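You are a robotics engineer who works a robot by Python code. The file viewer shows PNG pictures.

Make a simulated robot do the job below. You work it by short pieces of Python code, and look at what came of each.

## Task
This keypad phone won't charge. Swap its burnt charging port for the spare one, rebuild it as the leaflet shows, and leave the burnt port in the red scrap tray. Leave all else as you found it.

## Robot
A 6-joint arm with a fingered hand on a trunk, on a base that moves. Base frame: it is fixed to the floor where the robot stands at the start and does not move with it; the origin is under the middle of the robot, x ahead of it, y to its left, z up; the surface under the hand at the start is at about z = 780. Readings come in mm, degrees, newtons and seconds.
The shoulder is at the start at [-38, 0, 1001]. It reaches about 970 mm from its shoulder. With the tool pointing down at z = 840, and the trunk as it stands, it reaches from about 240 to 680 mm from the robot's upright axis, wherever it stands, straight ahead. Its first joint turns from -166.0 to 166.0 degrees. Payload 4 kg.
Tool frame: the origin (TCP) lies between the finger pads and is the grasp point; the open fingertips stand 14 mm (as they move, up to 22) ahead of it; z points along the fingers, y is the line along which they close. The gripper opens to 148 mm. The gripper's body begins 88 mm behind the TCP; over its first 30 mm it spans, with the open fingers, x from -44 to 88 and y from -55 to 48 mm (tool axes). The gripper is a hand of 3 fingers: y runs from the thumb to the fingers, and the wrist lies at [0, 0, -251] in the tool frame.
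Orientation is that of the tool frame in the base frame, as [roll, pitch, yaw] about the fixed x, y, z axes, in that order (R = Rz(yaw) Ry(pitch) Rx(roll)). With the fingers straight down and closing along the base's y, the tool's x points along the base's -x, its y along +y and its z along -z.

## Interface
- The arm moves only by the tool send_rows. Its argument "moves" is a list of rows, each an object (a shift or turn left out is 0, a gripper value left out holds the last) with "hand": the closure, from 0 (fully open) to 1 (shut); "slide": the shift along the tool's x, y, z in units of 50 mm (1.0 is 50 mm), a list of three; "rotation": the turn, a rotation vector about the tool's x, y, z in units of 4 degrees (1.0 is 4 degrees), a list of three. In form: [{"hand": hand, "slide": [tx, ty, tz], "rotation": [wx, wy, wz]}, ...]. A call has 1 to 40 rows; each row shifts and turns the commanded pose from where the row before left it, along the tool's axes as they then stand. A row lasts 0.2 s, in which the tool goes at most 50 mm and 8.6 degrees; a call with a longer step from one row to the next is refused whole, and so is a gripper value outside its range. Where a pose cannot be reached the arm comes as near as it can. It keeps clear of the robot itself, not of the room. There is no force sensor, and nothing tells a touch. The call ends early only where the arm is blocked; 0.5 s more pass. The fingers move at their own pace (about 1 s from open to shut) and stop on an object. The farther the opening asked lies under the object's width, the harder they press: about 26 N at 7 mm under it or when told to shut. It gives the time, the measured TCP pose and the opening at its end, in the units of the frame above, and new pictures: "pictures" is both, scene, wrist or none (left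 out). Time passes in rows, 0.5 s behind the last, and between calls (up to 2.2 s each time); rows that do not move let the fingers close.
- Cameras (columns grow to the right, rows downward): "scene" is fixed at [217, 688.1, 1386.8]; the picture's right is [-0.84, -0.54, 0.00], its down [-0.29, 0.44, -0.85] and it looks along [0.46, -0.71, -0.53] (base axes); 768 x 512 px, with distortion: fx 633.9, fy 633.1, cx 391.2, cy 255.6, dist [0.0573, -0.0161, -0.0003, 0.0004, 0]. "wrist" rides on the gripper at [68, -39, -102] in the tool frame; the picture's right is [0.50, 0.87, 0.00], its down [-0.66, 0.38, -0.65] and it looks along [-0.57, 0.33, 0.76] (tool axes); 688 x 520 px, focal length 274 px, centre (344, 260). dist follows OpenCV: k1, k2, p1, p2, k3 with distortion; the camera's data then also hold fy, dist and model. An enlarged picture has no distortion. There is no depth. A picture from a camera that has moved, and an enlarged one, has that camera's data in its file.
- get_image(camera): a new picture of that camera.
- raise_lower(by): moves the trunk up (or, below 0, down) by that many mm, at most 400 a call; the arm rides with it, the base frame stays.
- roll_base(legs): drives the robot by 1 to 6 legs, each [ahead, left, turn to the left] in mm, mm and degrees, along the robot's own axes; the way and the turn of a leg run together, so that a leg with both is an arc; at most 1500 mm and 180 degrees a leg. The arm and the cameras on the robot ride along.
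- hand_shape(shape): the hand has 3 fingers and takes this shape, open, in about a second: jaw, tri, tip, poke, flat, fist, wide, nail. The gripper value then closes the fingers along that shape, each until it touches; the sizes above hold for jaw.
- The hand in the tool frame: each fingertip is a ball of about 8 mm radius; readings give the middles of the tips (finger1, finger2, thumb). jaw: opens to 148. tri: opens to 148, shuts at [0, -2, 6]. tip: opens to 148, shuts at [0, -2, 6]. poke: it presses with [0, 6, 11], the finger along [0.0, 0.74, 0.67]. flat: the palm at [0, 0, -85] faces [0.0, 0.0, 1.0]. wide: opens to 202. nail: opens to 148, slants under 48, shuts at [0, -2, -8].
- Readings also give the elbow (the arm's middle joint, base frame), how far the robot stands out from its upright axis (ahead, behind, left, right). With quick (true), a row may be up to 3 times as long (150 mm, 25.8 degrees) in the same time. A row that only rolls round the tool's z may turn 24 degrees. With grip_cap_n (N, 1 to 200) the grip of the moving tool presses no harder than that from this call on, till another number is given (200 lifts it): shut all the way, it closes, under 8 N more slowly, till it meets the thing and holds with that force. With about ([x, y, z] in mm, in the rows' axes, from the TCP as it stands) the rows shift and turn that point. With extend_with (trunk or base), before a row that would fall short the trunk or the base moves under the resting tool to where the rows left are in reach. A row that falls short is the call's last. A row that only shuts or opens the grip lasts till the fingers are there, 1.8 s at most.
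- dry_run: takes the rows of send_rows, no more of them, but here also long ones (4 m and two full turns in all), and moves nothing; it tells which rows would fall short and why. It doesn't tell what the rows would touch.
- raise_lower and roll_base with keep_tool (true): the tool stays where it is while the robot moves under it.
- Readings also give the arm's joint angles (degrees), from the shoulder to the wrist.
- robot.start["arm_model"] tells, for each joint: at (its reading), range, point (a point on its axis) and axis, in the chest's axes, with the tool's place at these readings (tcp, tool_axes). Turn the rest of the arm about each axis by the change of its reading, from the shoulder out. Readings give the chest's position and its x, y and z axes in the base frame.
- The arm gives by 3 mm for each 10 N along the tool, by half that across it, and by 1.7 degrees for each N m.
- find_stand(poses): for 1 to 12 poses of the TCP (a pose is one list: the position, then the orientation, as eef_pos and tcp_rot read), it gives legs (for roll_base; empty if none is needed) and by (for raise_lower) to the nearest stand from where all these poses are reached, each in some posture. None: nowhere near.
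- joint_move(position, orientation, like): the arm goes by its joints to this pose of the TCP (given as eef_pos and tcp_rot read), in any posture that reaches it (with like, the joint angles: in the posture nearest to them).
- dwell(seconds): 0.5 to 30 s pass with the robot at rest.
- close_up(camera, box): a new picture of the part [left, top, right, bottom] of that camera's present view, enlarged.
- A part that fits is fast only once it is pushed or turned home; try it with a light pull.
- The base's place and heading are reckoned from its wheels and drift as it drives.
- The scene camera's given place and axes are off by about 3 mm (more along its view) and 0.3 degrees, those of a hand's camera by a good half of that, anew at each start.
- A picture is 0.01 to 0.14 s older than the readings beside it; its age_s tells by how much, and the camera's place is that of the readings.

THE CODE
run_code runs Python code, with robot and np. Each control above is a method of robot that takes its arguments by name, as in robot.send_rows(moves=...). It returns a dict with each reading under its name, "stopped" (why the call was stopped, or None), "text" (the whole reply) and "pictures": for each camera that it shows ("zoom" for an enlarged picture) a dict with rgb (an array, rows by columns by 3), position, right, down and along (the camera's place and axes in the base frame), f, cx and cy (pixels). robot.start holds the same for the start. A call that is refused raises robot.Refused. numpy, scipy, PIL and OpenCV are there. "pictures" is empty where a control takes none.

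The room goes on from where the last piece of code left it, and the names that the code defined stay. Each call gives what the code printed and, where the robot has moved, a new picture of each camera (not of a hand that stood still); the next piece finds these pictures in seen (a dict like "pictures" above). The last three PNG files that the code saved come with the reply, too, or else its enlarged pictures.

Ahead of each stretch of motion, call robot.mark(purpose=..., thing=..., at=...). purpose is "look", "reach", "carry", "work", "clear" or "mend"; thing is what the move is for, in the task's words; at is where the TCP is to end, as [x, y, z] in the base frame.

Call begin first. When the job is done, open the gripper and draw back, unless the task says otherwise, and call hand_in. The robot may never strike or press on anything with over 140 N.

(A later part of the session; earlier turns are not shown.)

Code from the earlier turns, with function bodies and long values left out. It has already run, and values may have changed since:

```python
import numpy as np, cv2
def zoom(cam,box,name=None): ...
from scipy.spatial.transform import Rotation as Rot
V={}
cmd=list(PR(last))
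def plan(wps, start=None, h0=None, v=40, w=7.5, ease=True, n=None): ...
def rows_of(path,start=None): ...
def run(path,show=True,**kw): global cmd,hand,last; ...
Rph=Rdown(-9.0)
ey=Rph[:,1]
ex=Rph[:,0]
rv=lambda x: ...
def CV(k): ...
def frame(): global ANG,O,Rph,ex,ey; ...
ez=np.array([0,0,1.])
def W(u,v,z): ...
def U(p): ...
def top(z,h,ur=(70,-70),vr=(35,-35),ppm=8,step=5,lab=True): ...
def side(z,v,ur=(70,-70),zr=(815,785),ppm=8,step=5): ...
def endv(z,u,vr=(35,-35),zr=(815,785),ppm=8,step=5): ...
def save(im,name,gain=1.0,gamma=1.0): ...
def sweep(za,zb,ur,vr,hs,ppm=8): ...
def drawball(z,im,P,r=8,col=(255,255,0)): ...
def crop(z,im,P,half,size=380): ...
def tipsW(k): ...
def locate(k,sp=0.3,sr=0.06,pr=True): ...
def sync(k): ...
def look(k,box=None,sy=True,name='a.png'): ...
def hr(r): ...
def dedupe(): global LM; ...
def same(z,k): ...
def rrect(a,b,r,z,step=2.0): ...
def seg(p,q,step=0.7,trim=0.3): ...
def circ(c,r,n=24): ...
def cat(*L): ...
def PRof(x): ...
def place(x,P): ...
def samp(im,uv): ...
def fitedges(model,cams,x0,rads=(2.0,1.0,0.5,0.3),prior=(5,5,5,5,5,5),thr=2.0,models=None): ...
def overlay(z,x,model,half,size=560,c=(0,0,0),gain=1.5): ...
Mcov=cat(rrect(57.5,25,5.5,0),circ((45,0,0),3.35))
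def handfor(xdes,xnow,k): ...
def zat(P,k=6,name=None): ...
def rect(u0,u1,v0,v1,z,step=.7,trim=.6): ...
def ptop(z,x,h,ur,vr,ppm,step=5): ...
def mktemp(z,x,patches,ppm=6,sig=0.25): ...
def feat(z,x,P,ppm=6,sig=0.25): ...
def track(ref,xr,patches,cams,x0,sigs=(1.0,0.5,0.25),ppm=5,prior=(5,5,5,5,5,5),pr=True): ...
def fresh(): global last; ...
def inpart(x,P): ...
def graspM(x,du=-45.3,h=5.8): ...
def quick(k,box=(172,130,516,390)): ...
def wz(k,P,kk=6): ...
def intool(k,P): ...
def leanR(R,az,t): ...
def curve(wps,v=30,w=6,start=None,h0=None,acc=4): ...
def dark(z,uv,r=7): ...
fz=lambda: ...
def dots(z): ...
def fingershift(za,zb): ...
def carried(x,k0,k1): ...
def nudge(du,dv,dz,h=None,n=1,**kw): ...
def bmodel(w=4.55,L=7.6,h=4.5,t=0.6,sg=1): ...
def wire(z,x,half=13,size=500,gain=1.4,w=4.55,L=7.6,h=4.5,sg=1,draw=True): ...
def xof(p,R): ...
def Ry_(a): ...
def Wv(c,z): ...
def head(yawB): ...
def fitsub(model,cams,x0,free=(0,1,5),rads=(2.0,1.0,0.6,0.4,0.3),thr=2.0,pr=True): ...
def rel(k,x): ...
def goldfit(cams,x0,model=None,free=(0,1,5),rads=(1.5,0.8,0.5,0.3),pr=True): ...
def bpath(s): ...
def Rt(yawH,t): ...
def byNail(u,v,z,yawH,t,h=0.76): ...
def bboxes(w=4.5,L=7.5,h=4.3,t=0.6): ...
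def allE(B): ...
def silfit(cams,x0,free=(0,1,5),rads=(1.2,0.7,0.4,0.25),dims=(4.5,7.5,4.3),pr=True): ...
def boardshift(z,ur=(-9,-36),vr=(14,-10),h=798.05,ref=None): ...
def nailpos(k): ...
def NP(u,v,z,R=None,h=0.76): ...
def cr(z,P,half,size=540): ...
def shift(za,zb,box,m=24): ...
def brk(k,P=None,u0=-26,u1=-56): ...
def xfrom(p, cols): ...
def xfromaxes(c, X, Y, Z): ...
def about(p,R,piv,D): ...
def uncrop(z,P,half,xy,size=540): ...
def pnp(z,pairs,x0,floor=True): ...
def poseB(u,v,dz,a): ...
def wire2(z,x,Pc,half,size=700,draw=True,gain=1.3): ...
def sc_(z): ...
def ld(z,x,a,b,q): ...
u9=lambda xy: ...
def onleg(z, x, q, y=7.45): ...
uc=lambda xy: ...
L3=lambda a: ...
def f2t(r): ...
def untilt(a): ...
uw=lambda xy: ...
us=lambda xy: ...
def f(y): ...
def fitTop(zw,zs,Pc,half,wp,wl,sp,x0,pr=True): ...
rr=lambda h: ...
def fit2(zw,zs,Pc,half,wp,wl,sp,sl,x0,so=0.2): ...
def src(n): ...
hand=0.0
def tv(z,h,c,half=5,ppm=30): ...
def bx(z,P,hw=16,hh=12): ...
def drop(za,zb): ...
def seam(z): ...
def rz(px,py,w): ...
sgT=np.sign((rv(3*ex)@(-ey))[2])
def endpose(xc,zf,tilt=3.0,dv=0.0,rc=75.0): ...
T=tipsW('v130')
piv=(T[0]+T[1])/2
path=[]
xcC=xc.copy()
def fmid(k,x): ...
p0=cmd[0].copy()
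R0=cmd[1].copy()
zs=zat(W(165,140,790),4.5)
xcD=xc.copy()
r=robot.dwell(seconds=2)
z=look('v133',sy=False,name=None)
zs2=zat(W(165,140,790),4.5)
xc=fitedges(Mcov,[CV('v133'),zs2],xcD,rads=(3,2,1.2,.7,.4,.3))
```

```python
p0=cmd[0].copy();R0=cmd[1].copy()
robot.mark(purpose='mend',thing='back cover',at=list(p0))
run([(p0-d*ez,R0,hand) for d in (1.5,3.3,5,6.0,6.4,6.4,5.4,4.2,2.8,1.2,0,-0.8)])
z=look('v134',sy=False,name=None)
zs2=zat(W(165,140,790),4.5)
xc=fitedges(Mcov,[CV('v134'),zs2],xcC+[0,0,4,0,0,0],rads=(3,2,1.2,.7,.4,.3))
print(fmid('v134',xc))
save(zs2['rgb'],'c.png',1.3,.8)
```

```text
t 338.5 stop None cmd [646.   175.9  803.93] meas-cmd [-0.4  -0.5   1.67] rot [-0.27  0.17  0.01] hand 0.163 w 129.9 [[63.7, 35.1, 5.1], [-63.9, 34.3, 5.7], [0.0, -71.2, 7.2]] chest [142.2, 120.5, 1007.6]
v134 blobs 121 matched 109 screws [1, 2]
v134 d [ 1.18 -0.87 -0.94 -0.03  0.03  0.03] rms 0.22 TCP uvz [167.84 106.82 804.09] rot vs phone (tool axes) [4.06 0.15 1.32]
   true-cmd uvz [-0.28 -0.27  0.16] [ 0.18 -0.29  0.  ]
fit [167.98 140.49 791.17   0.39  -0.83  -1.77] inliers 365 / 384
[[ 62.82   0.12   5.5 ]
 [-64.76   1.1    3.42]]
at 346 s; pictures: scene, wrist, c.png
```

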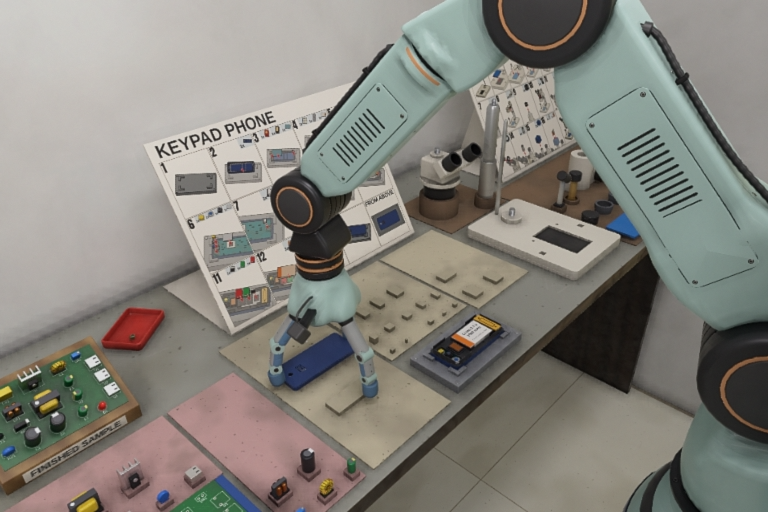

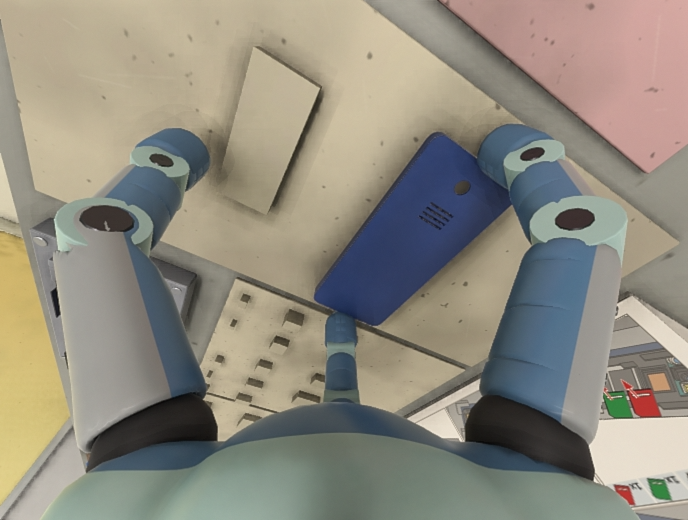

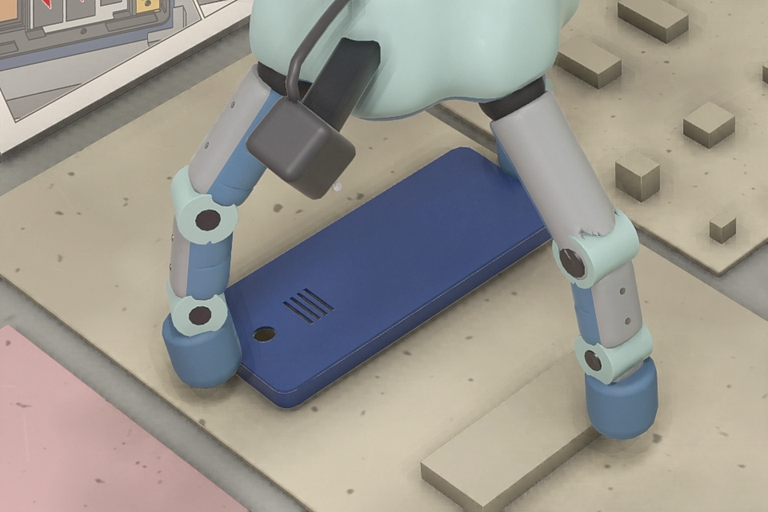

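```python
xdes=np.array([0,0.1,816.9,0,0,0]);pM,RM=handfor(xdes,xcD,'v132');pM=pM+1.2*ex-0.7*ey+0.9*ez;print(U(pM),np.degrees(Rot.from_matrix(RM@Rph.T).as_rotvec()))
pL=cmd[0]-7.0*ez;R0=cmd[1].copy();print(U(pL))
carry=curve([(pL+9*ez,R0,hand,2.6),(pL+24*ez-12*ex-10*ey,R0,hand,7),(W(*(U(pL)*0.68+U(pM)*0.32)[:2],U(pM)[2]+2.5),RM,hand,16),(pM+2.5*ez+25*ex+21*ey,RM,hand,22),(pM,RM,hand,10)],start=(pL,R0),acc=3)
Pp=np.array([U(pL)]+[U(p) for p,_,_ in carry]);print(np.c_[Pp[1:],np.linalg.norm(np.diff(Pp,axis=0),axis=1)].round(1))
rows=rows_of([(pL,R0,hand)]+carry+[(pM-9*ez,RM,hand)])
print(robot.dry_run(moves=rows)['text'])
```

```text
[  0.38 -34.41 829.61] [1.17 2.83 0.08]
[168.12 107.09 796.93]
[[168.1 107.1 797.3   0.4]
 [168.1 107.1 798.2   0.9]
 [168.1 107.1 799.9   1.7]
 [168.1 107.1 802.6   2.8]
 [168.1 107.1 805.8   3.2]
 [166.6 105.8 810.1   4.7]
 [162.6 102.5 815.3   7.4]
 [157.2  98.  820.2   8.5]
 [149.8  91.8 824.2  10.5]
 [138.4  82.1 828.3  15.5]
 [124.8  70.6 831.3  18.1]
 [110.9  58.8 832.1  18.2]
 [ 94.6  45.  832.1  21.4]
 [ 76.1  29.4 832.1  24.2]
 [ 57.4  13.6 832.1  24.5]
 [ 40.4  -0.8 832.1  22.2]
 [ 27.  -12.  832.1  17.5]
 [ 17.3 -20.2 831.9  12.6]
 [  9.1 -27.1 831.1  10.8]
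 [  4.1 -31.3 830.4   6.6]
 [  1.5 -33.5 829.9   3.5]
 [  0.4 -34.4 829.6   1.4]]
every row is in reach
fingertips at the last pose, as now bent (base frame): [[523.0, 89.0, 815.0], [502.0, -36.0, 814.0], [407.0, 45.0, 819.0]]
at 349 s; pictures: scene, wrist
```

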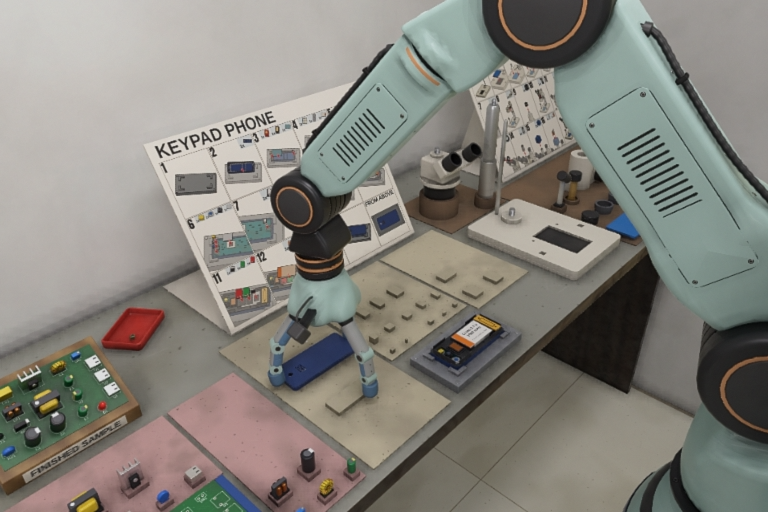

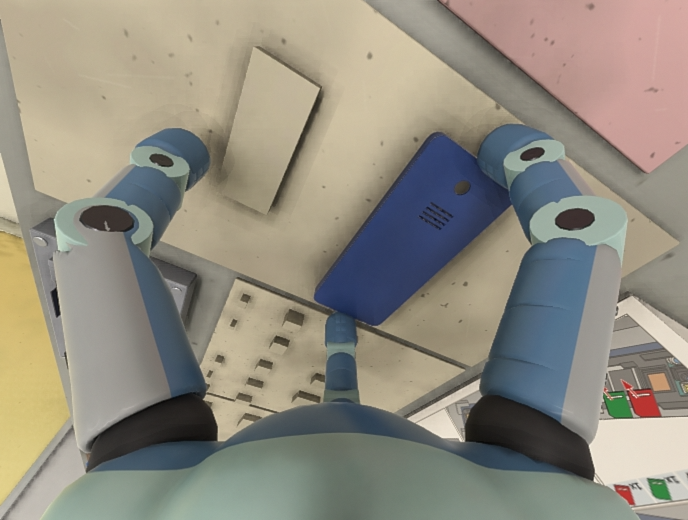

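```python
pL=pL+0.5*ez;p0=cmd[0].copy()
robot.mark(purpose='mend',thing='back cover',at=list(pL))
run([(p0+(pL-p0)*s,R0,hand) for s in (0.25,0.55,0.85,1.0)])
run([(pL,R0,hand)]*2,grip_cap_n=2.5)
z=look('v135',sy=False,name=None)
zs2=zat(W(165,140,790),4.5)
xc=fitedges(Mcov,[CV('v135'),zs2],xcC,rads=(3,2,1.2,.7,.4,.3))
print(fmid('v135',xc))
# finger places against the first squeeze, from the wrist picture
for k in ('v131','v132','v134','v135'):
    print(k,'f1',shift(V['v131'],V[k],(2080,560,2260,670),m=20),'f2',shift(V['v131'],V[k],(1290,1330,1440,1560),m=20))
```

```text
t 349.9 stop None cmd [646.   175.9  797.43] meas-cmd [-0.6  -1.    1.67] rot [-0.41 -0.    0.01] hand 0.163 w 130.2 [[63.9, 36.5, 5.6], [-63.9, 34.3, 5.7], [0.0, -71.2, 7.2]] chest [141.9, 120.5, 1007.7]
t 350.6 stop None cmd [646.   175.9  797.43] meas-cmd [-0.4  -1.    1.67] rot [-0.33 -0.12  0.01] hand 0.163 w 129.7 [[64.0, 35.1, 5.9], [-63.9, 34.3, 5.7], [0.4, -71.6, 7.1]] chest [142.0, 120.5, 1007.6]
v135 blobs 121 matched 108 screws [1]
v135 d [ 0.45 -0.44 -0.01 -0.09 -0.01  0.08] rms 0.27 TCP uvz [167.96 106.95 798.92] rot vs phone (tool axes) [3.78 0.13 1.32]
   true-cmd uvz [-0.16 -0.14  1.48] [-0.1  -0.31  0.  ]
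fit [167.81 140.49 788.35   0.09   0.05  -1.75] inliers 369 / 383
[[ 63.19   0.32   2.33]
 [-64.41   1.26   2.24]]
v131 f1 (0.0, 0.0, 1.0) f2 (0.0, 0.0, 1.0)
v132 f1 (-7.0, 1.75, 1.0) f2 (1.0, -2.0, 0.94)
v134 f1 (-9.75, 4.25, 0.99) f2 (0.25, -3.5, 0.9)
v135 f1 (-5.25, 1.0, 1.0) f2 (-1.0, -1.75, 0.96)
at 351 s; pictures: scene, wrist, 2530_zoom.png, 2531_zoom.png, 2532_zoom.png
```

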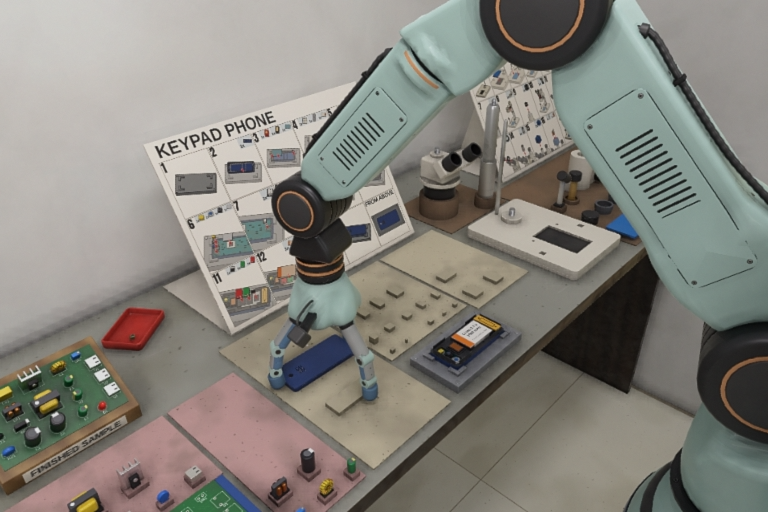

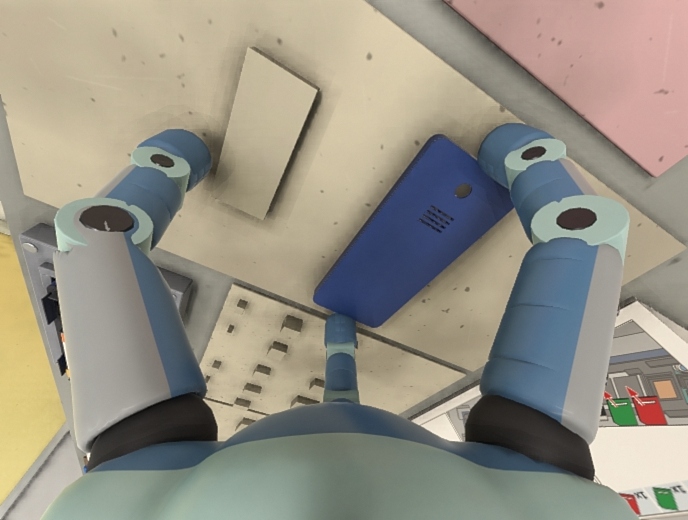

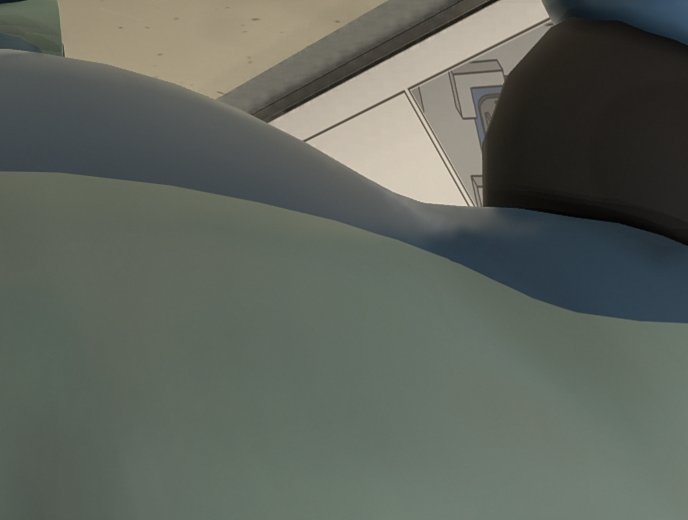

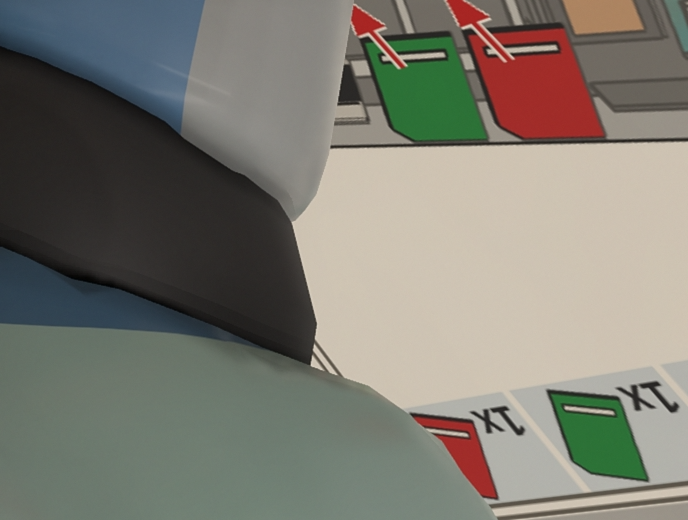

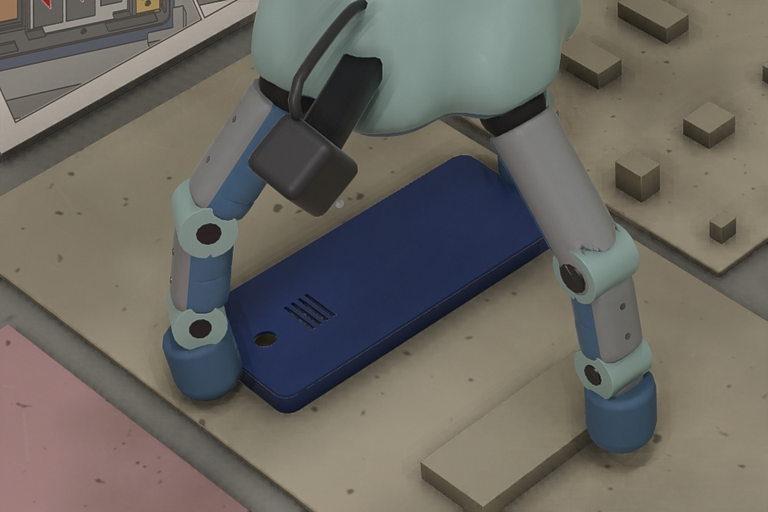

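```python
carry=curve([(pL+9*ez,R0,hand,2.8),(pL+24*ez-12*ex-10*ey,R0,hand,7),(W(*(U(pL)*0.68+U(pM)*0.32)[:2],U(pM)[2]+2.5),RM,hand,16),(pM+2.5*ez+25*ex+21*ey,RM,hand,22),(pM,RM,hand,10)],start=(pL,R0),acc=3)
robot.mark(purpose='carry',thing='back cover',at=list(pM-7*ez))
run(carry,grip_cap_n=1.5)
zs=zat(W(0,0,808),5.5)
z=look('v136',sy=False,name=None)
xc=fitedges(Mcov,[CV('v136'),zs],carried(xcD,'v132','v136'),rads=(3,2,1.2,.7,.4,.3))
print(fmid('v136',xc))
save(zs['rgb'],'c.png',1.3,.8)
```

```text
t 355.4 stop None cmd [478.59  34.   829.61] meas-cmd [-0.59  0.1   1.19] rot [-0.38  0.07 -0.1 ] hand 0.163 w 123.8 [[61.4, 35.3, 5.4], [-61.3, 35.2, 6.1], [0.1, -70.2, 6.0]] chest [142.1, 120.5, 1007.6]
v136 blobs 126 matched 114 screws [0, 1, 3]
v136 d [ 0.8  -0.41 -0.51 -0.02  0.05  0.08] rms 0.17 TCP uvz [ -0.78 -35.13 830.61] rot vs phone (tool axes) [ 3.16  0.49 -0.08]
   true-cmd uvz [-1.16 -0.72  1.  ] [ 0.17 -0.19  0.  ]
fit [  2.13  -1.85 819.12   5.21   2.07   1.84] inliers 210 / 305
[[ 61.05   2.74   2.1 ]
 [-66.44  -1.32   5.43]]
at 355 s; pictures: scene, wrist, c.png
```

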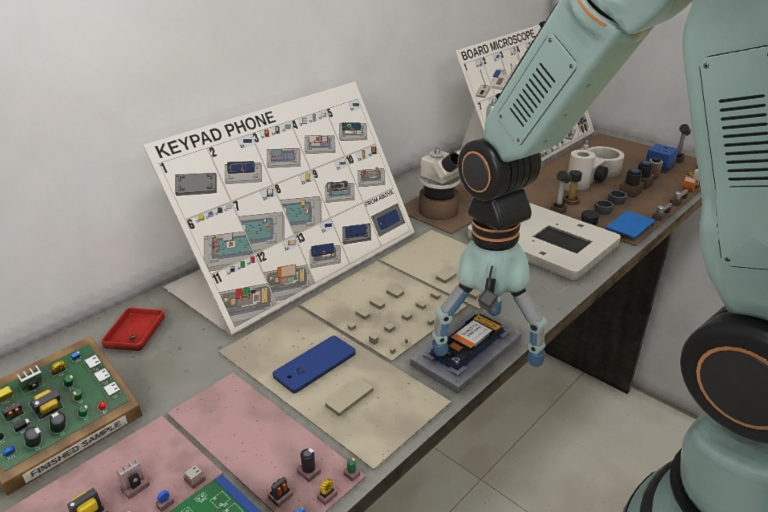

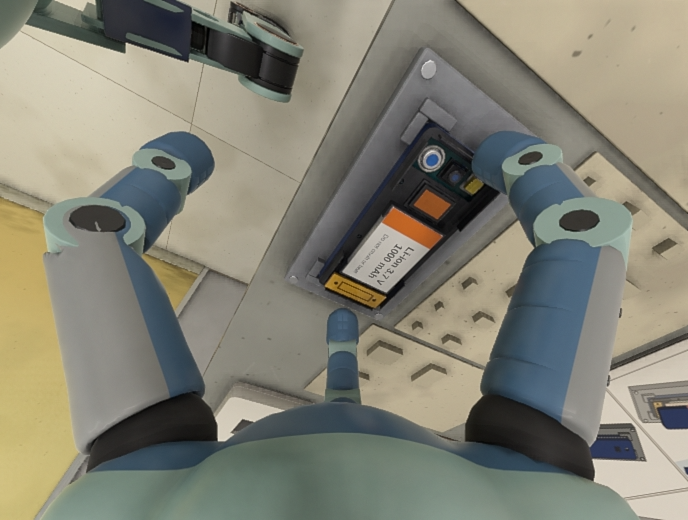

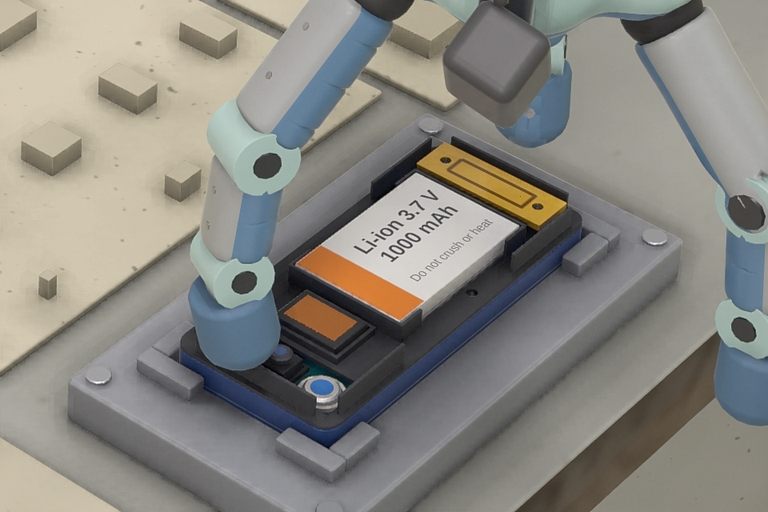

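```python
zs=zat(W(165,140,790),4.5)
xcov3=fitedges(Mcov,[zs],[167.8,140.5,788.3,0,0,-1.7],rads=(4,3,2,1.2,.7,.4,.3),prior=(5,5,.01,.02,.02,5))
save(zs['rgb'],'c.png',1.2,.85)
zb=zoom('scene',[200,280,560,500]);save(top(zb,780.4,(290,-110),(250,-100),2.8,step=20),'b.png',1.1,.9)
print(xcov3)
```

```text
fit [170.53 139.73 788.3   -0.    -0.05  -1.76] inliers 209 / 210
[170.53 139.73 788.3   -0.    -0.05  -1.76]
at 355 s; pictures: c.png, b.png
```

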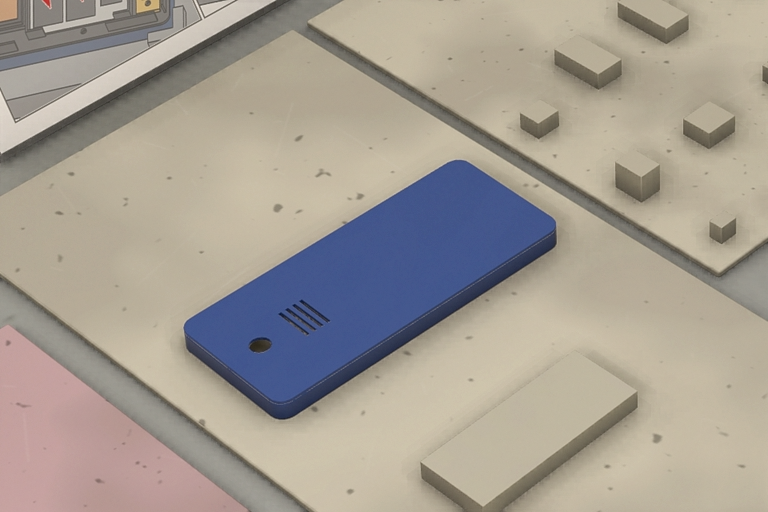

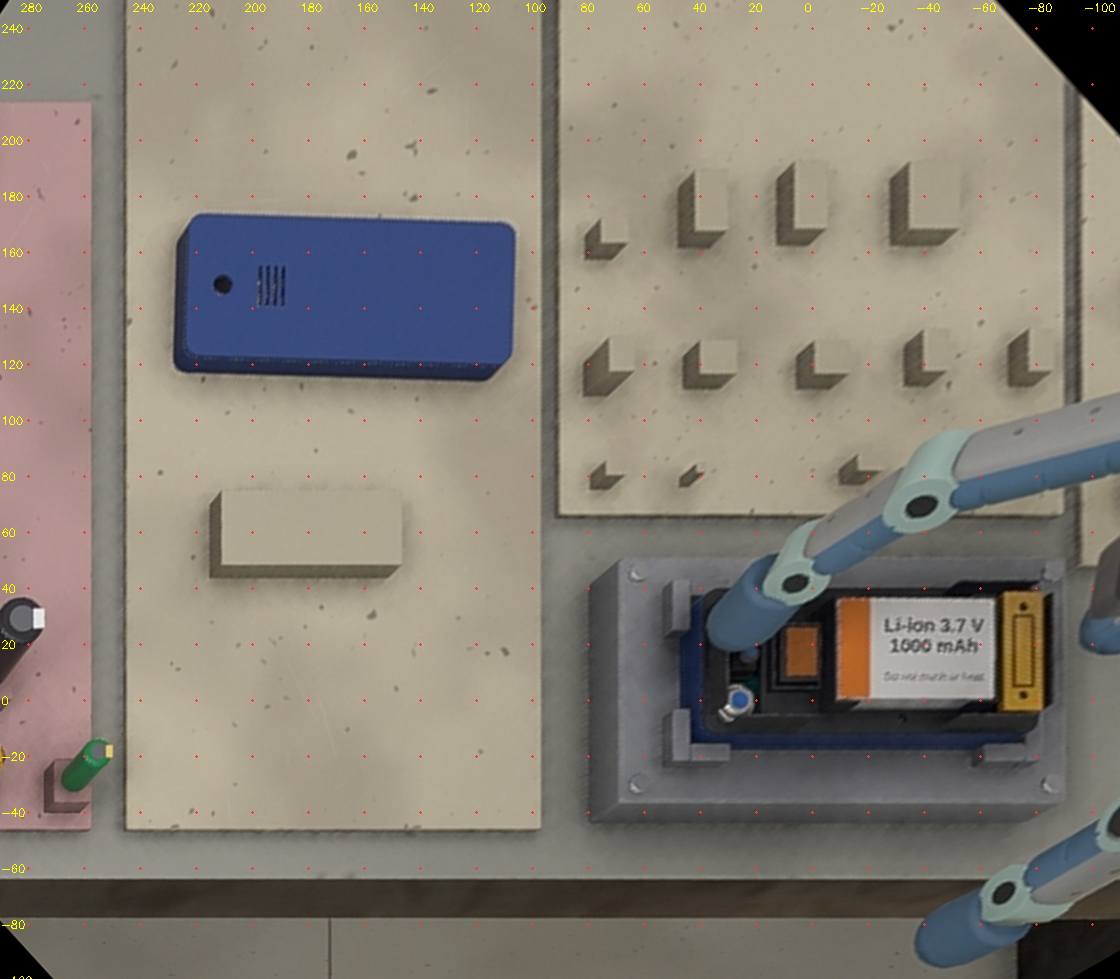

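```python
pG,RG=endpose(xcov3,791.5,tilt=3.6,dv=0.2);pG=pG+0.2*ex;print(U(pG))
robot.mark(purpose='mend',thing='back cover',at=list(pG))
p0=cmd[0].copy()
run(curve([(p0+25*ex+20*ey+3*ez,cmd[1].copy(),hr(76),20),(pG+27*ez-35*ex-28*ey,RG,hr(79),26),(pG+14*ez,RG,hr(79),12),(pG+5*ez,RG,hr(79),4),(pG,RG,hr(79),2)],acc=3),grip_cap_n=2.0)
z=look('v137',sy=False,name=None)
zs2=zat(W(165,140,790),4.5)
xc=fitedges(Mcov,[CV('v137'),zs2],xcov3,rads=(3,2,1.2,.7,.4,.3))
print(inpart(xc,np.array(tipsW('v137'))).round(1),fmid('v137',xc))
save(zs2['rgb'],'c.png',1.3,.8)
```

```text
[171.87 102.9  799.74]
t 359.5 stop None cmd [642.48 180.29 799.74] meas-cmd [-1.48 -1.09  0.06] rot [-0.29  0.06  0.23] hand 0.043 w 138.9 [[68.1, 39.4, 5.7], [-67.9, 38.4, 4.9], [0.0, -78.6, 5.5]] chest [142.2, 120.5, 1007.6]
v137 blobs 112 matched 106 screws [1]
v137 d [ 1.1   0.11  0.22 -0.03  0.02  0.11] rms 0.19 TCP uvz [171.32 102.5  799.48] rot vs phone (tool axes) [ 3.64 -0.19  1.5 ]
   true-cmd uvz [-0.55 -0.39 -0.26] [ 0.04 -0.25 -0.25]
fit [170.63 139.66 788.4    0.02   0.07  -1.61] inliers 385 / 402
[[  67.8    1.6    2.5]
 [ -68.2    1.     4.1]
 [  -0.5 -116.    10.5]] [[ 63.48  -2.95   2.55]
 [-64.11  -2.68   3.22]]
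at 359 s; pictures: scene, wrist, c.png
```

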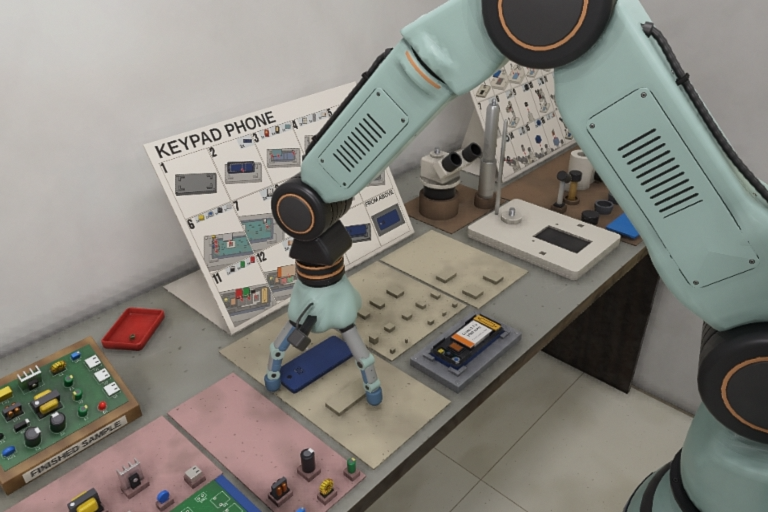

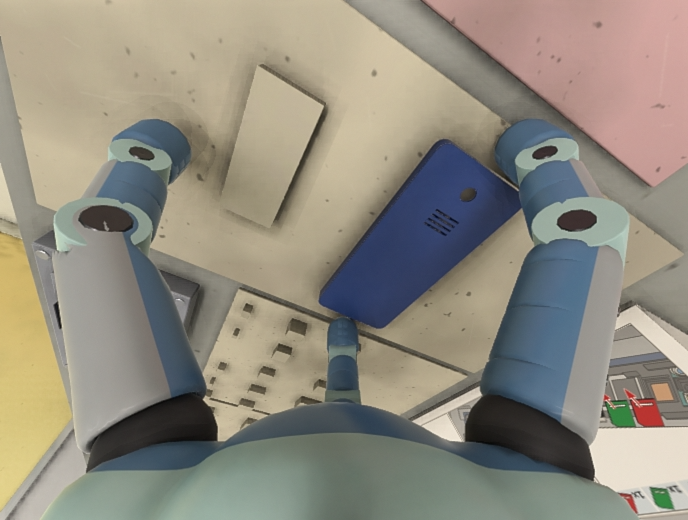

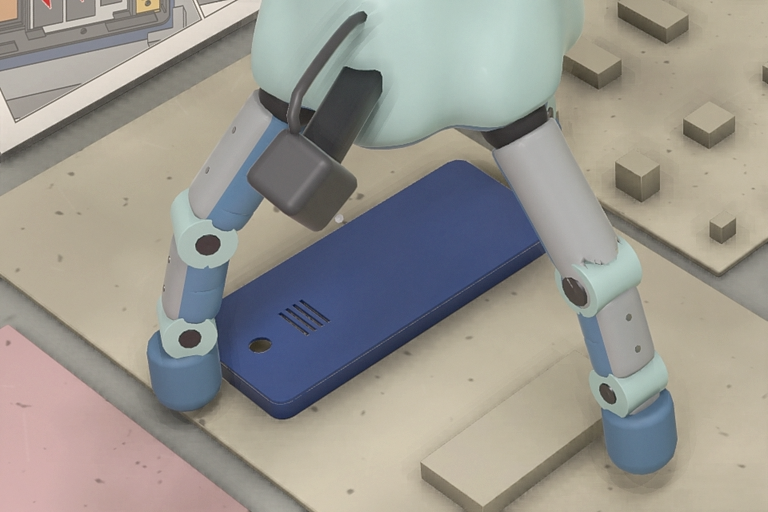

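```python
sync('v137');xcE=xc.copy();p0=cmd[0].copy();R0=cmd[1].copy()
robot.mark(purpose='carry',thing='back cover',at=list(p0+4*ez))
run([(p0-0.3*ez,R0,hr(70))]+[(p0-0.3*ez,R0,hr(70))]*2)
run([(p0+d*ez,R0,hand) for d in (-1.2,-2.0,-2.2,-1.2,0,1.3,2.6,3.6,4.0)])
zs2=zat(W(165,140,790),4.5)
z=look('v138',sy=False,name=None)
xc=fitedges(Mcov,[CV('v138'),zs2],xcE+[0,-2,3.5,0,0,0],rads=(4,3,2,1.2,.7,.4,.3))
print(inpart(xc,np.array(tipsW('v138'))).round(1),fmid('v138',xc))
save(zs2['rgb'],'c.png',1.3,.8)
```

```text
t 361.4 stop None cmd [642.01 179.82 799.18] meas-cmd [-0.91 -0.72  1.02] rot [-0.09 -0.12 -0.04] hand 0.163 w 128.0 [[62.7, 35.2, 6.3], [-62.7, 35.0, 5.7], [0.3, -70.4, 6.9]] chest [142.2, 120.5, 1007.6]
t 363.7 stop None cmd [642.01 179.82 803.48] meas-cmd [-0.51 -1.22  1.12] rot [-0.17 -0.01 -0.04] hand 0.163 w 123.9 [[60.8, 33.4, 6.5], [-60.8, 34.1, 5.9], [-0.2, -70.6, 5.8]] chest [142.1, 120.5, 1007.6]
v138 blobs 121 matched 111 screws [2]
v138 d [ 0.43  0.45 -0.3   0.01  0.09  0.09] rms 0.15 TCP uvz [171.17 102.4  804.2 ] rot vs phone (tool axes) [ 3.63 -0.24  1.5 ]
   true-cmd uvz [-0.15 -0.1   0.71] [-0.01 -0.05  0.  ]
fit [166.4  137.65 787.51  -2.14   1.22  -1.51] inliers 317 / 366
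[[  64.8   -2.2    6.5]
 [ -56.8   -1.3   10.2]
 [   4.  -105.5   19.2]] [[ 67.78  -0.76   6.74]
 [-59.77  -0.64  10.14]]
at 364 s; pictures: scene, wrist, c.png
```

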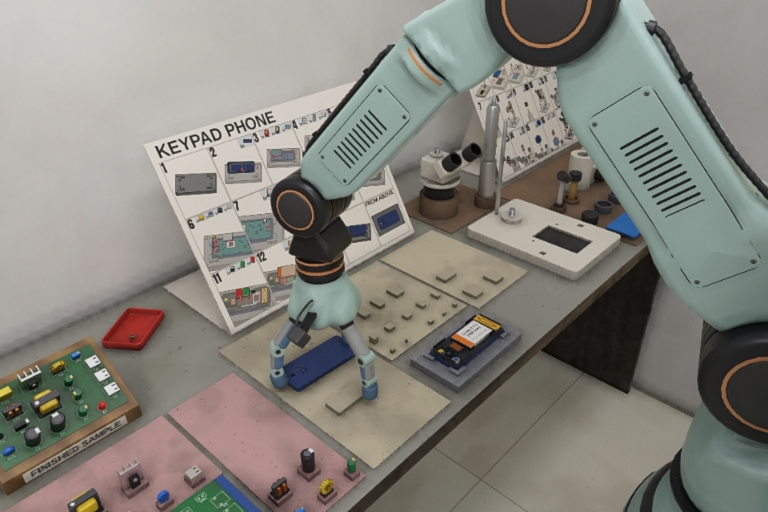

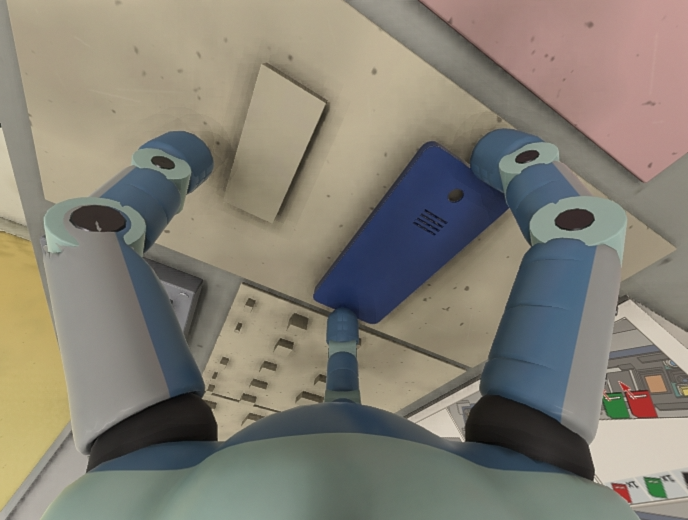

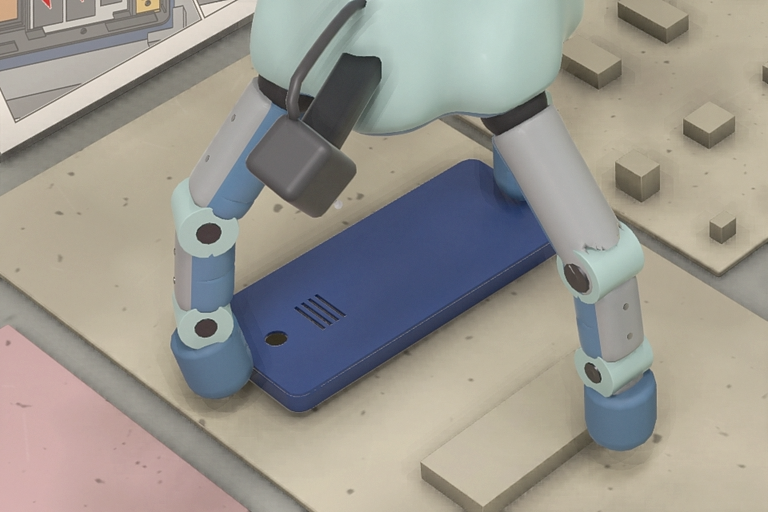

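```python
sync('v138');p0=cmd[0].copy();R0=cmd[1].copy()
robot.mark(purpose='mend',thing='back cover',at=list(p0-4.5*ex-1.5*ey))
run([(p0+1.5*ez,R0,hand),(p0+3*ez,R0,hand),(p0+3*ez-1.5*ex-0.5*ey,R0,hr(79)),(p0+2*ez-3.5*ex-1.2*ey,R0,hr(79)),(p0+0.5*ez-4.5*ex-1.5*ey,R0,hr(79))],grip_cap_n=10)
z=look('v139',sy=False,name=None)
zs2=zat(W(165,140,790),4.5)
xc=fitedges(Mcov,[CV('v139'),zs2],[166.4,137.65,788.3,0,0,-1.5],rads=(4,3,2,1.2,.7,.4,.3))
print(inpart(xc,np.array(tipsW('v139'))).round(1),fmid('v139',xc))
# mat thickness
ze=zat(W(170,-46,780),12);ze2=zat(W(245,120,780),12)
save(np.vstack([side(ze,-46,(200,140),(786,772),16),endv(ze2,245.3,vr=(150,90),zr=(786,772),ppm=16)]),'b.png',1.1,.9)
save(np.hstack([cr(ze,W(170,-50,780),22,600),cr(ze2,W(248,120,780),22,600)]),'c.png',1.1,.9)
```

```text
t 365.0 stop None cmd [639.66 175.5  804.7 ] meas-cmd [ 0.34 -0.6   1.  ] rot [-0.12 -0.01 -0.04] hand 0.043 w 140.9 [[68.7, 39.3, 5.9], [-67.5, 39.3, 5.8], [0.1, -78.5, 6.3]] chest [142.2, 120.4, 1007.6]
v139 blobs 129 matched 113 screws [2]
v139 d [ 1.03  1.25 -0.81 -0.05  0.09  0.05] rms 0.2 TCP uvz [167.08 101.21 804.62] rot vs phone (tool axes) [ 3.66 -0.17  1.48]
   true-cmd uvz [ 0.41  0.31 -0.07] [ 0.03  0.06 -0.02]
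fit [167.13 136.47 788.56  -2.06   0.28  -1.3 ] inliers 345 / 394
[[  67.7    4.1    6.9]
 [ -68.4    3.7    8.3]
 [  -0.4 -113.4   18.9]] [[ 62.86  -0.43   7.3 ]
 [-64.73  -0.79   8.47]]
at 365 s; pictures: scene, wrist, b.png, c.png
```

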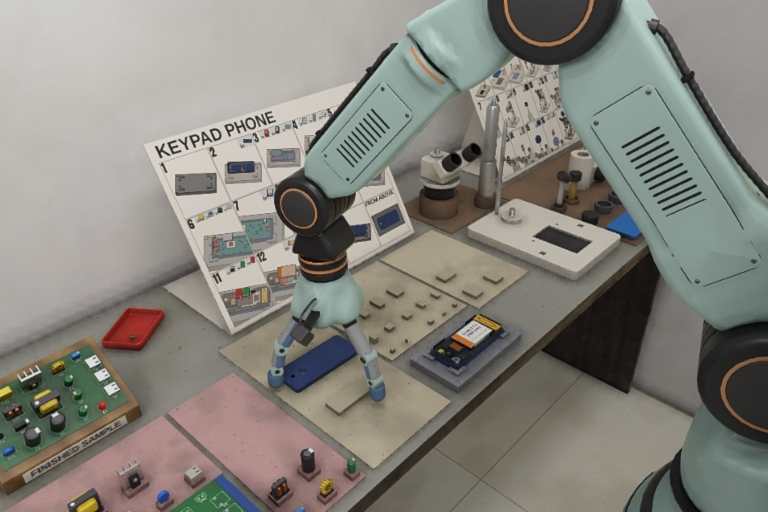

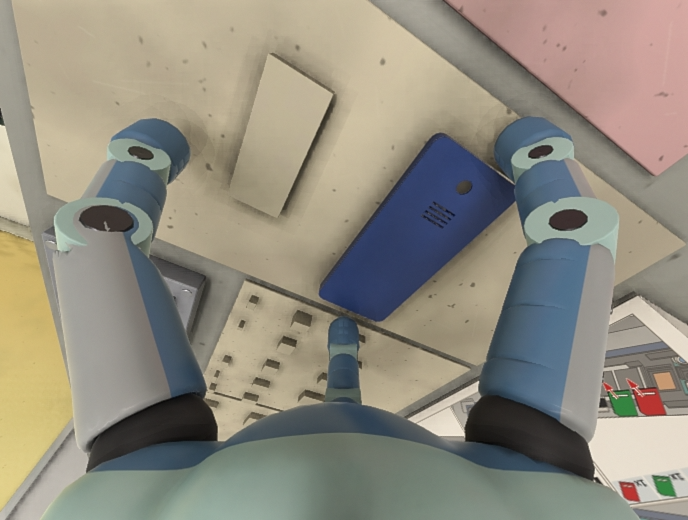

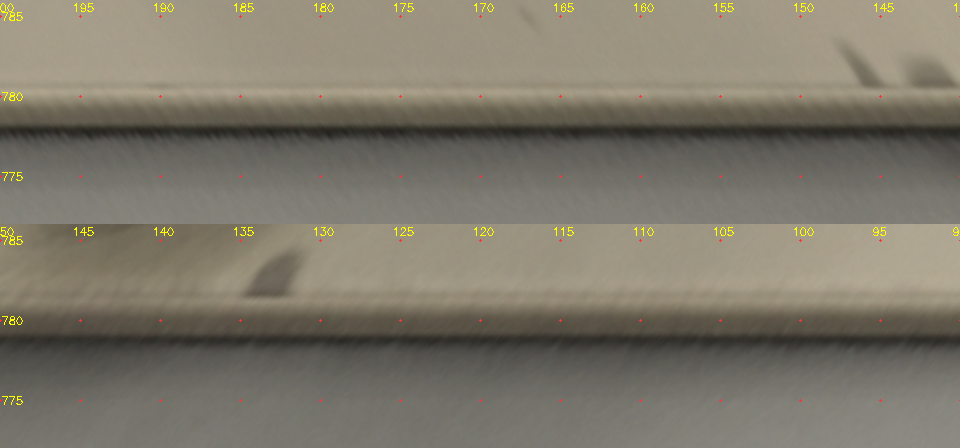

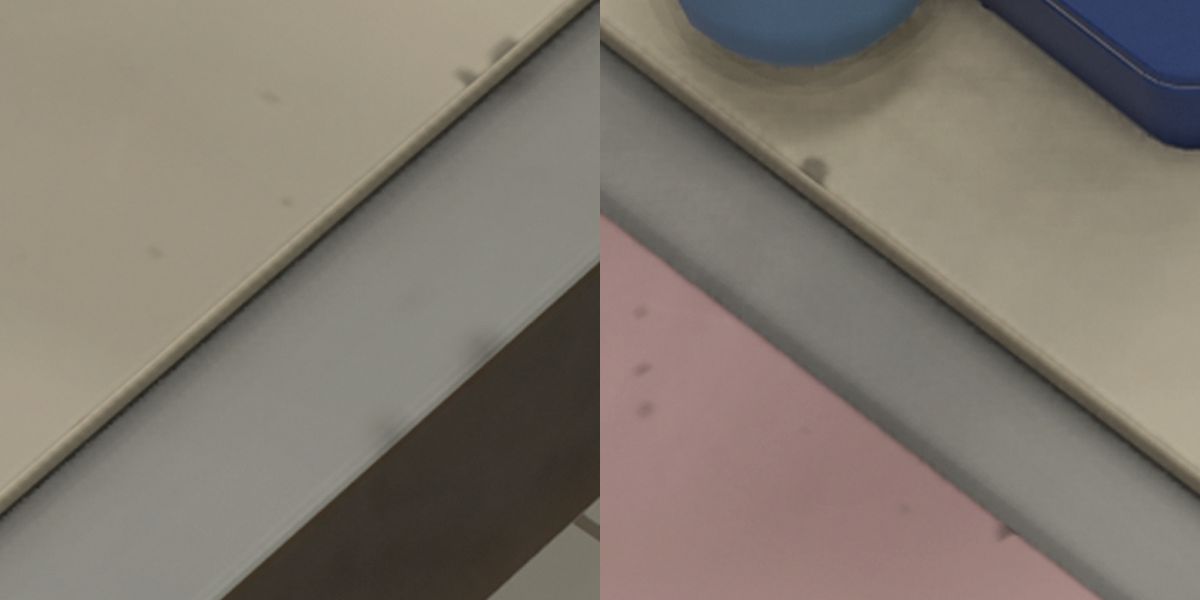

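```python
import io,contextlib
def bestfit(cams,x0,offs,**kw):
    out=[]
    for o in offs:
        b=io.StringIO()
        with contextlib.redirect_stdout(b): x=fitedges(Mcov,cams,np.array(x0,float)+o,rads=(1.5,1.0,.6,.4,.3),**kw)
        s_=b.getvalue().split('inliers')[1].split('/');out.append((int(s_[0]),int(s_[1]),x))
    out.sort(key=lambda a:-a[0]);print([(a,b,c.round(2).tolist()) for a,b,c in out[:3]]);return out[0][2]
offs=[np.array([a,b,0,0,0,0]) for a in (-1.5,0,1.5) for b in (-2,0,2)]
xcF=bestfit([CV('v139'),zs2],[167,137.5,788.35,0,0,-1.4],offs)
print(inpart(xcF,np.array(tipsW('v139'))).round(1))
x138=bestfit([CV('v138')],[167,137.5,788.35,0,0,-1.4],offs);print(inpart(x138,np.array(tipsW('v138'))).round(1))
x128=bestfit([CV('v128')],[167,143.7,788.35,0,0,-1.2],offs)
save(np.hstack([top(zs2,788.35,(230,100),(175,105),6),top(CV('v139'),788.35,(230,100),(175,105),6)]),'b.png',1.3,.8)
```

```text
[(394, 409, [167.05, 137.42, 788.35, 0.04, 0.06, -1.44]), (393, 409, [167.05, 137.42, 788.35, 0.03, 0.07, -1.43]), (390, 407, [167.06, 137.41, 788.36, 0.04, 0.07, -1.44])]
[[  67.8    2.7    7.5]
 [ -68.4    2.6    8.3]
 [  -0.7 -114.9   14.9]]
[(175, 193, [167.02, 136.48, 790.03, 0.02, 1.69, -1.25]), (175, 195, [167.01, 136.49, 790.01, -0.0, 1.69, -1.25]), (159, 175, [168.11, 136.2, 790.67, 0.5, 1.38, -1.43])]
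[[  64.2   -1.     3.4]
 [ -57.4   -0.8    8.1]
 [   3.9 -105.    12.7]]
[(167, 174, [166.91, 143.97, 788.32, 0.01, 0.03, -1.3]), (167, 174, [166.91, 143.96, 788.31, 0.0, 0.03, -1.31]), (165, 174, [166.91, 143.96, 788.31, 0.0, 0.02, -1.31])]
at 365 s; pictures: b.png
```

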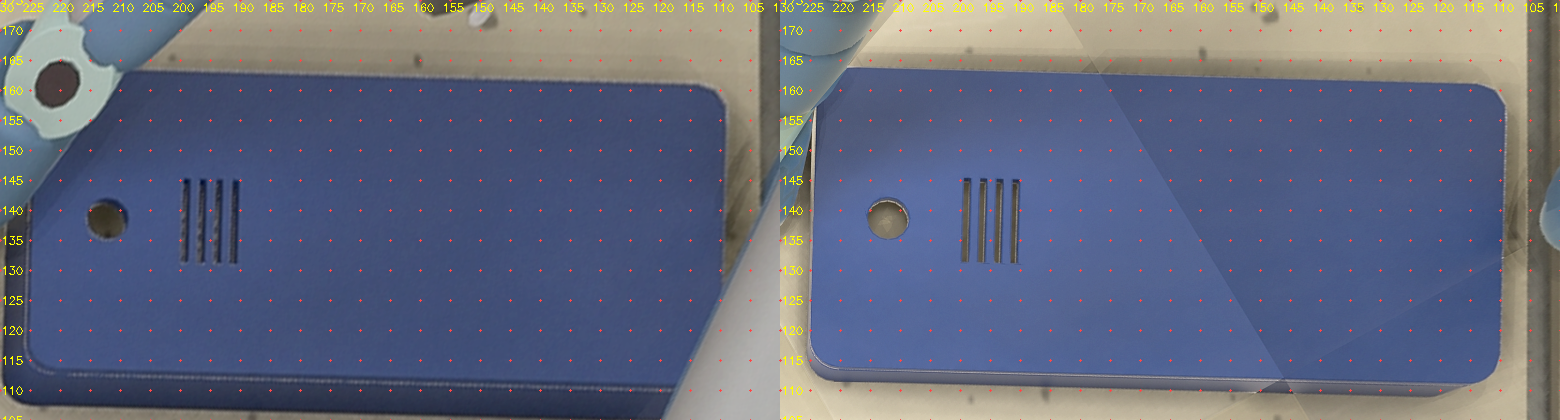

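```python
sync('v139')
pG,RG=endpose(xcF,791.0,tilt=3.6,dv=0.0,rc=74.6);RG=rv(0.2*ey*np.sign((rv(ey)@ex)[2]))@RG;print(U(pG))
robot.mark(purpose='mend',thing='back cover',at=list(pG))
hp=hr(74.2)
run(plan([(pG,RG,hr(79))],n=3,ease=False)+[(pG,RG,hp)]*2)
run([(pG+d*ez,RG,hp) for d in (-0.9,-1.5,-1.5,-0.5,0.7,2.0,3.2,4.0)])
zs2=zat(W(165,140,790),4.5)
z=look('v140',sy=False,name=None)
xc=bestfit([CV('v140'),zs2],xcF,[np.array([0,b,c,0,0,0]) for b in (-1.5,0) for c in (0,1.5,3,4.5)])
print(inpart(xc,np.array(tipsW('v140'))).round(1),fmid('v140',xc))
save(zs2['rgb'],'c.png',1.3,.8)
```

```text
[167.98 100.58 799.23]
t 366.7 stop None cmd [639.55 176.85 799.23] meas-cmd [ 0.05 -0.75 -0.03] rot [ 0.18 -0.14 -0.19] hand 0.107 w 129.2 [[65.0, 37.5, 5.4], [-64.5, 35.9, 6.5], [-0.4, -72.2, 6.0]] chest [142.1, 120.5, 1007.6]
t 369.0 stop None cmd [639.55 176.85 803.23] meas-cmd [-0.45 -0.85  0.67] rot [ 0.2  -0.04 -0.19] hand 0.107 w 132.2 [[65.0, 37.5, 5.4], [-64.6, 37.1, 6.4], [-0.2, -74.1, 6.5]] chest [142.2, 120.5, 1007.6]
v140 blobs 125 matched 109 screws []
v140 d [ 1.1  -0.17 -0.21 -0.04 -0.11  0.03] rms 0.16 TCP uvz [167.6  100.21 802.28] rot vs phone (tool axes) [3.62 0.51 1.5 ]
   true-cmd uvz [-0.39 -0.37 -0.95] [0.02 0.27 0.05]
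[(369, 392, [167.69, 135.81, 790.9, 0.29, 0.28, -2.18]), (366, 392, [167.7, 135.82, 790.88, 0.28, 0.28, -2.19]), (364, 393, [167.7, 135.81, 790.9, 0.29, 0.29, -2.17])]
[[  64.1    0.7    3.8]
 [ -65.5    1.8    2.4]
 [  -2.5 -110.     9. ]] [[ 62.83  -1.99   3.4 ]
 [-64.76  -0.49   2.98]]
at 369 s; pictures: scene, wrist, c.png
```

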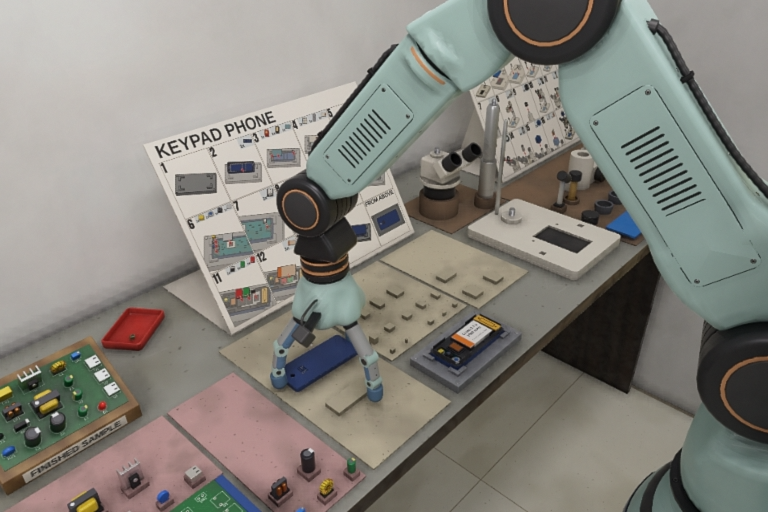

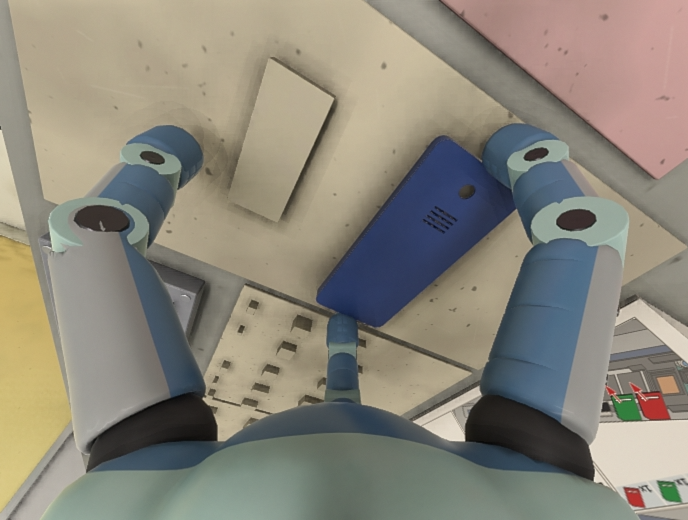

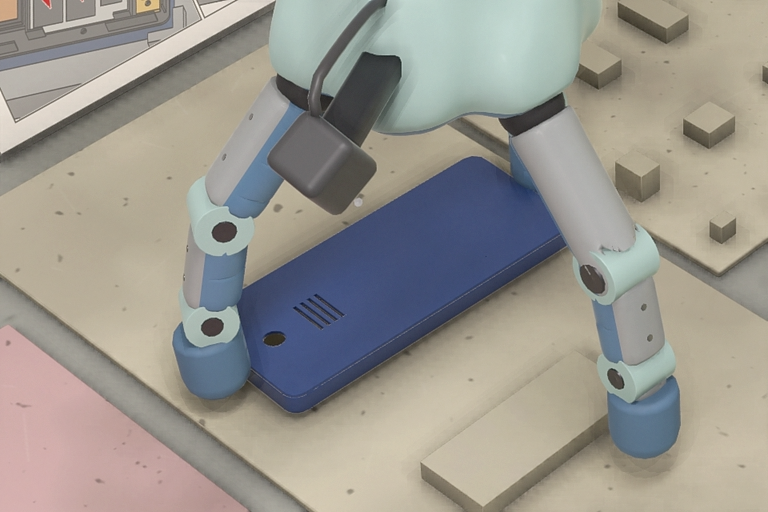

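```python
xcG=xc.copy();sync('v140');p0=cmd[0].copy();R0=cmd[1].copy()
robot.mark(purpose='carry',thing='back cover',at=list(W(0,-36,823)))
run([(p0+d*ez,R0,hp) for d in (0.6,2,4,6,7.4,8)])
zs2=zat(W(165,140,795),4.5)
z=look('v141',sy=False,name=None)
xc=bestfit([CV('v141'),zs2],carried(xcG,'v140','v141'),[np.array([0,0,c,0,0,0]) for c in (0,-1,-2)])
print(fmid('v141',xc))
save(zs2['rgb'],'c.png',1.3,.8)
```

```text
t 370.4 stop None cmd [639.13 176.53 810.28] meas-cmd [ 0.37 -1.23  1.32] rot [-0.07 -0.01 -0.12] hand 0.107 w 131.8 [[64.5, 36.3, 5.4], [-65.4, 37.1, 5.9], [-0.2, -74.1, 6.5]] chest [142.2, 120.4, 1007.6]
v141 blobs 130 matched 115 screws [2]
v141 d [ 0.38  0.74 -0.73  0.    0.08 -0.06] rms 0.18 TCP uvz [168.27 100.78 810.78] rot vs phone (tool axes) [3.6  0.52 1.49]
   true-cmd uvz [0.67 0.57 0.5 ] [-0.01  0.01 -0.01]
[(331, 381, [167.52, 137.42, 798.34, -2.01, -0.23, -2.46]), (327, 383, [167.5, 137.46, 798.3, -2.0, -0.25, -2.49]), (215, 270, [167.96, 134.36, 799.73, 2.25, 0.38, -2.1])]
[[ 63.59  -3.17   5.11]
 [-63.98  -1.09   3.56]]
at 371 s; pictures: scene, wrist, c.png
```

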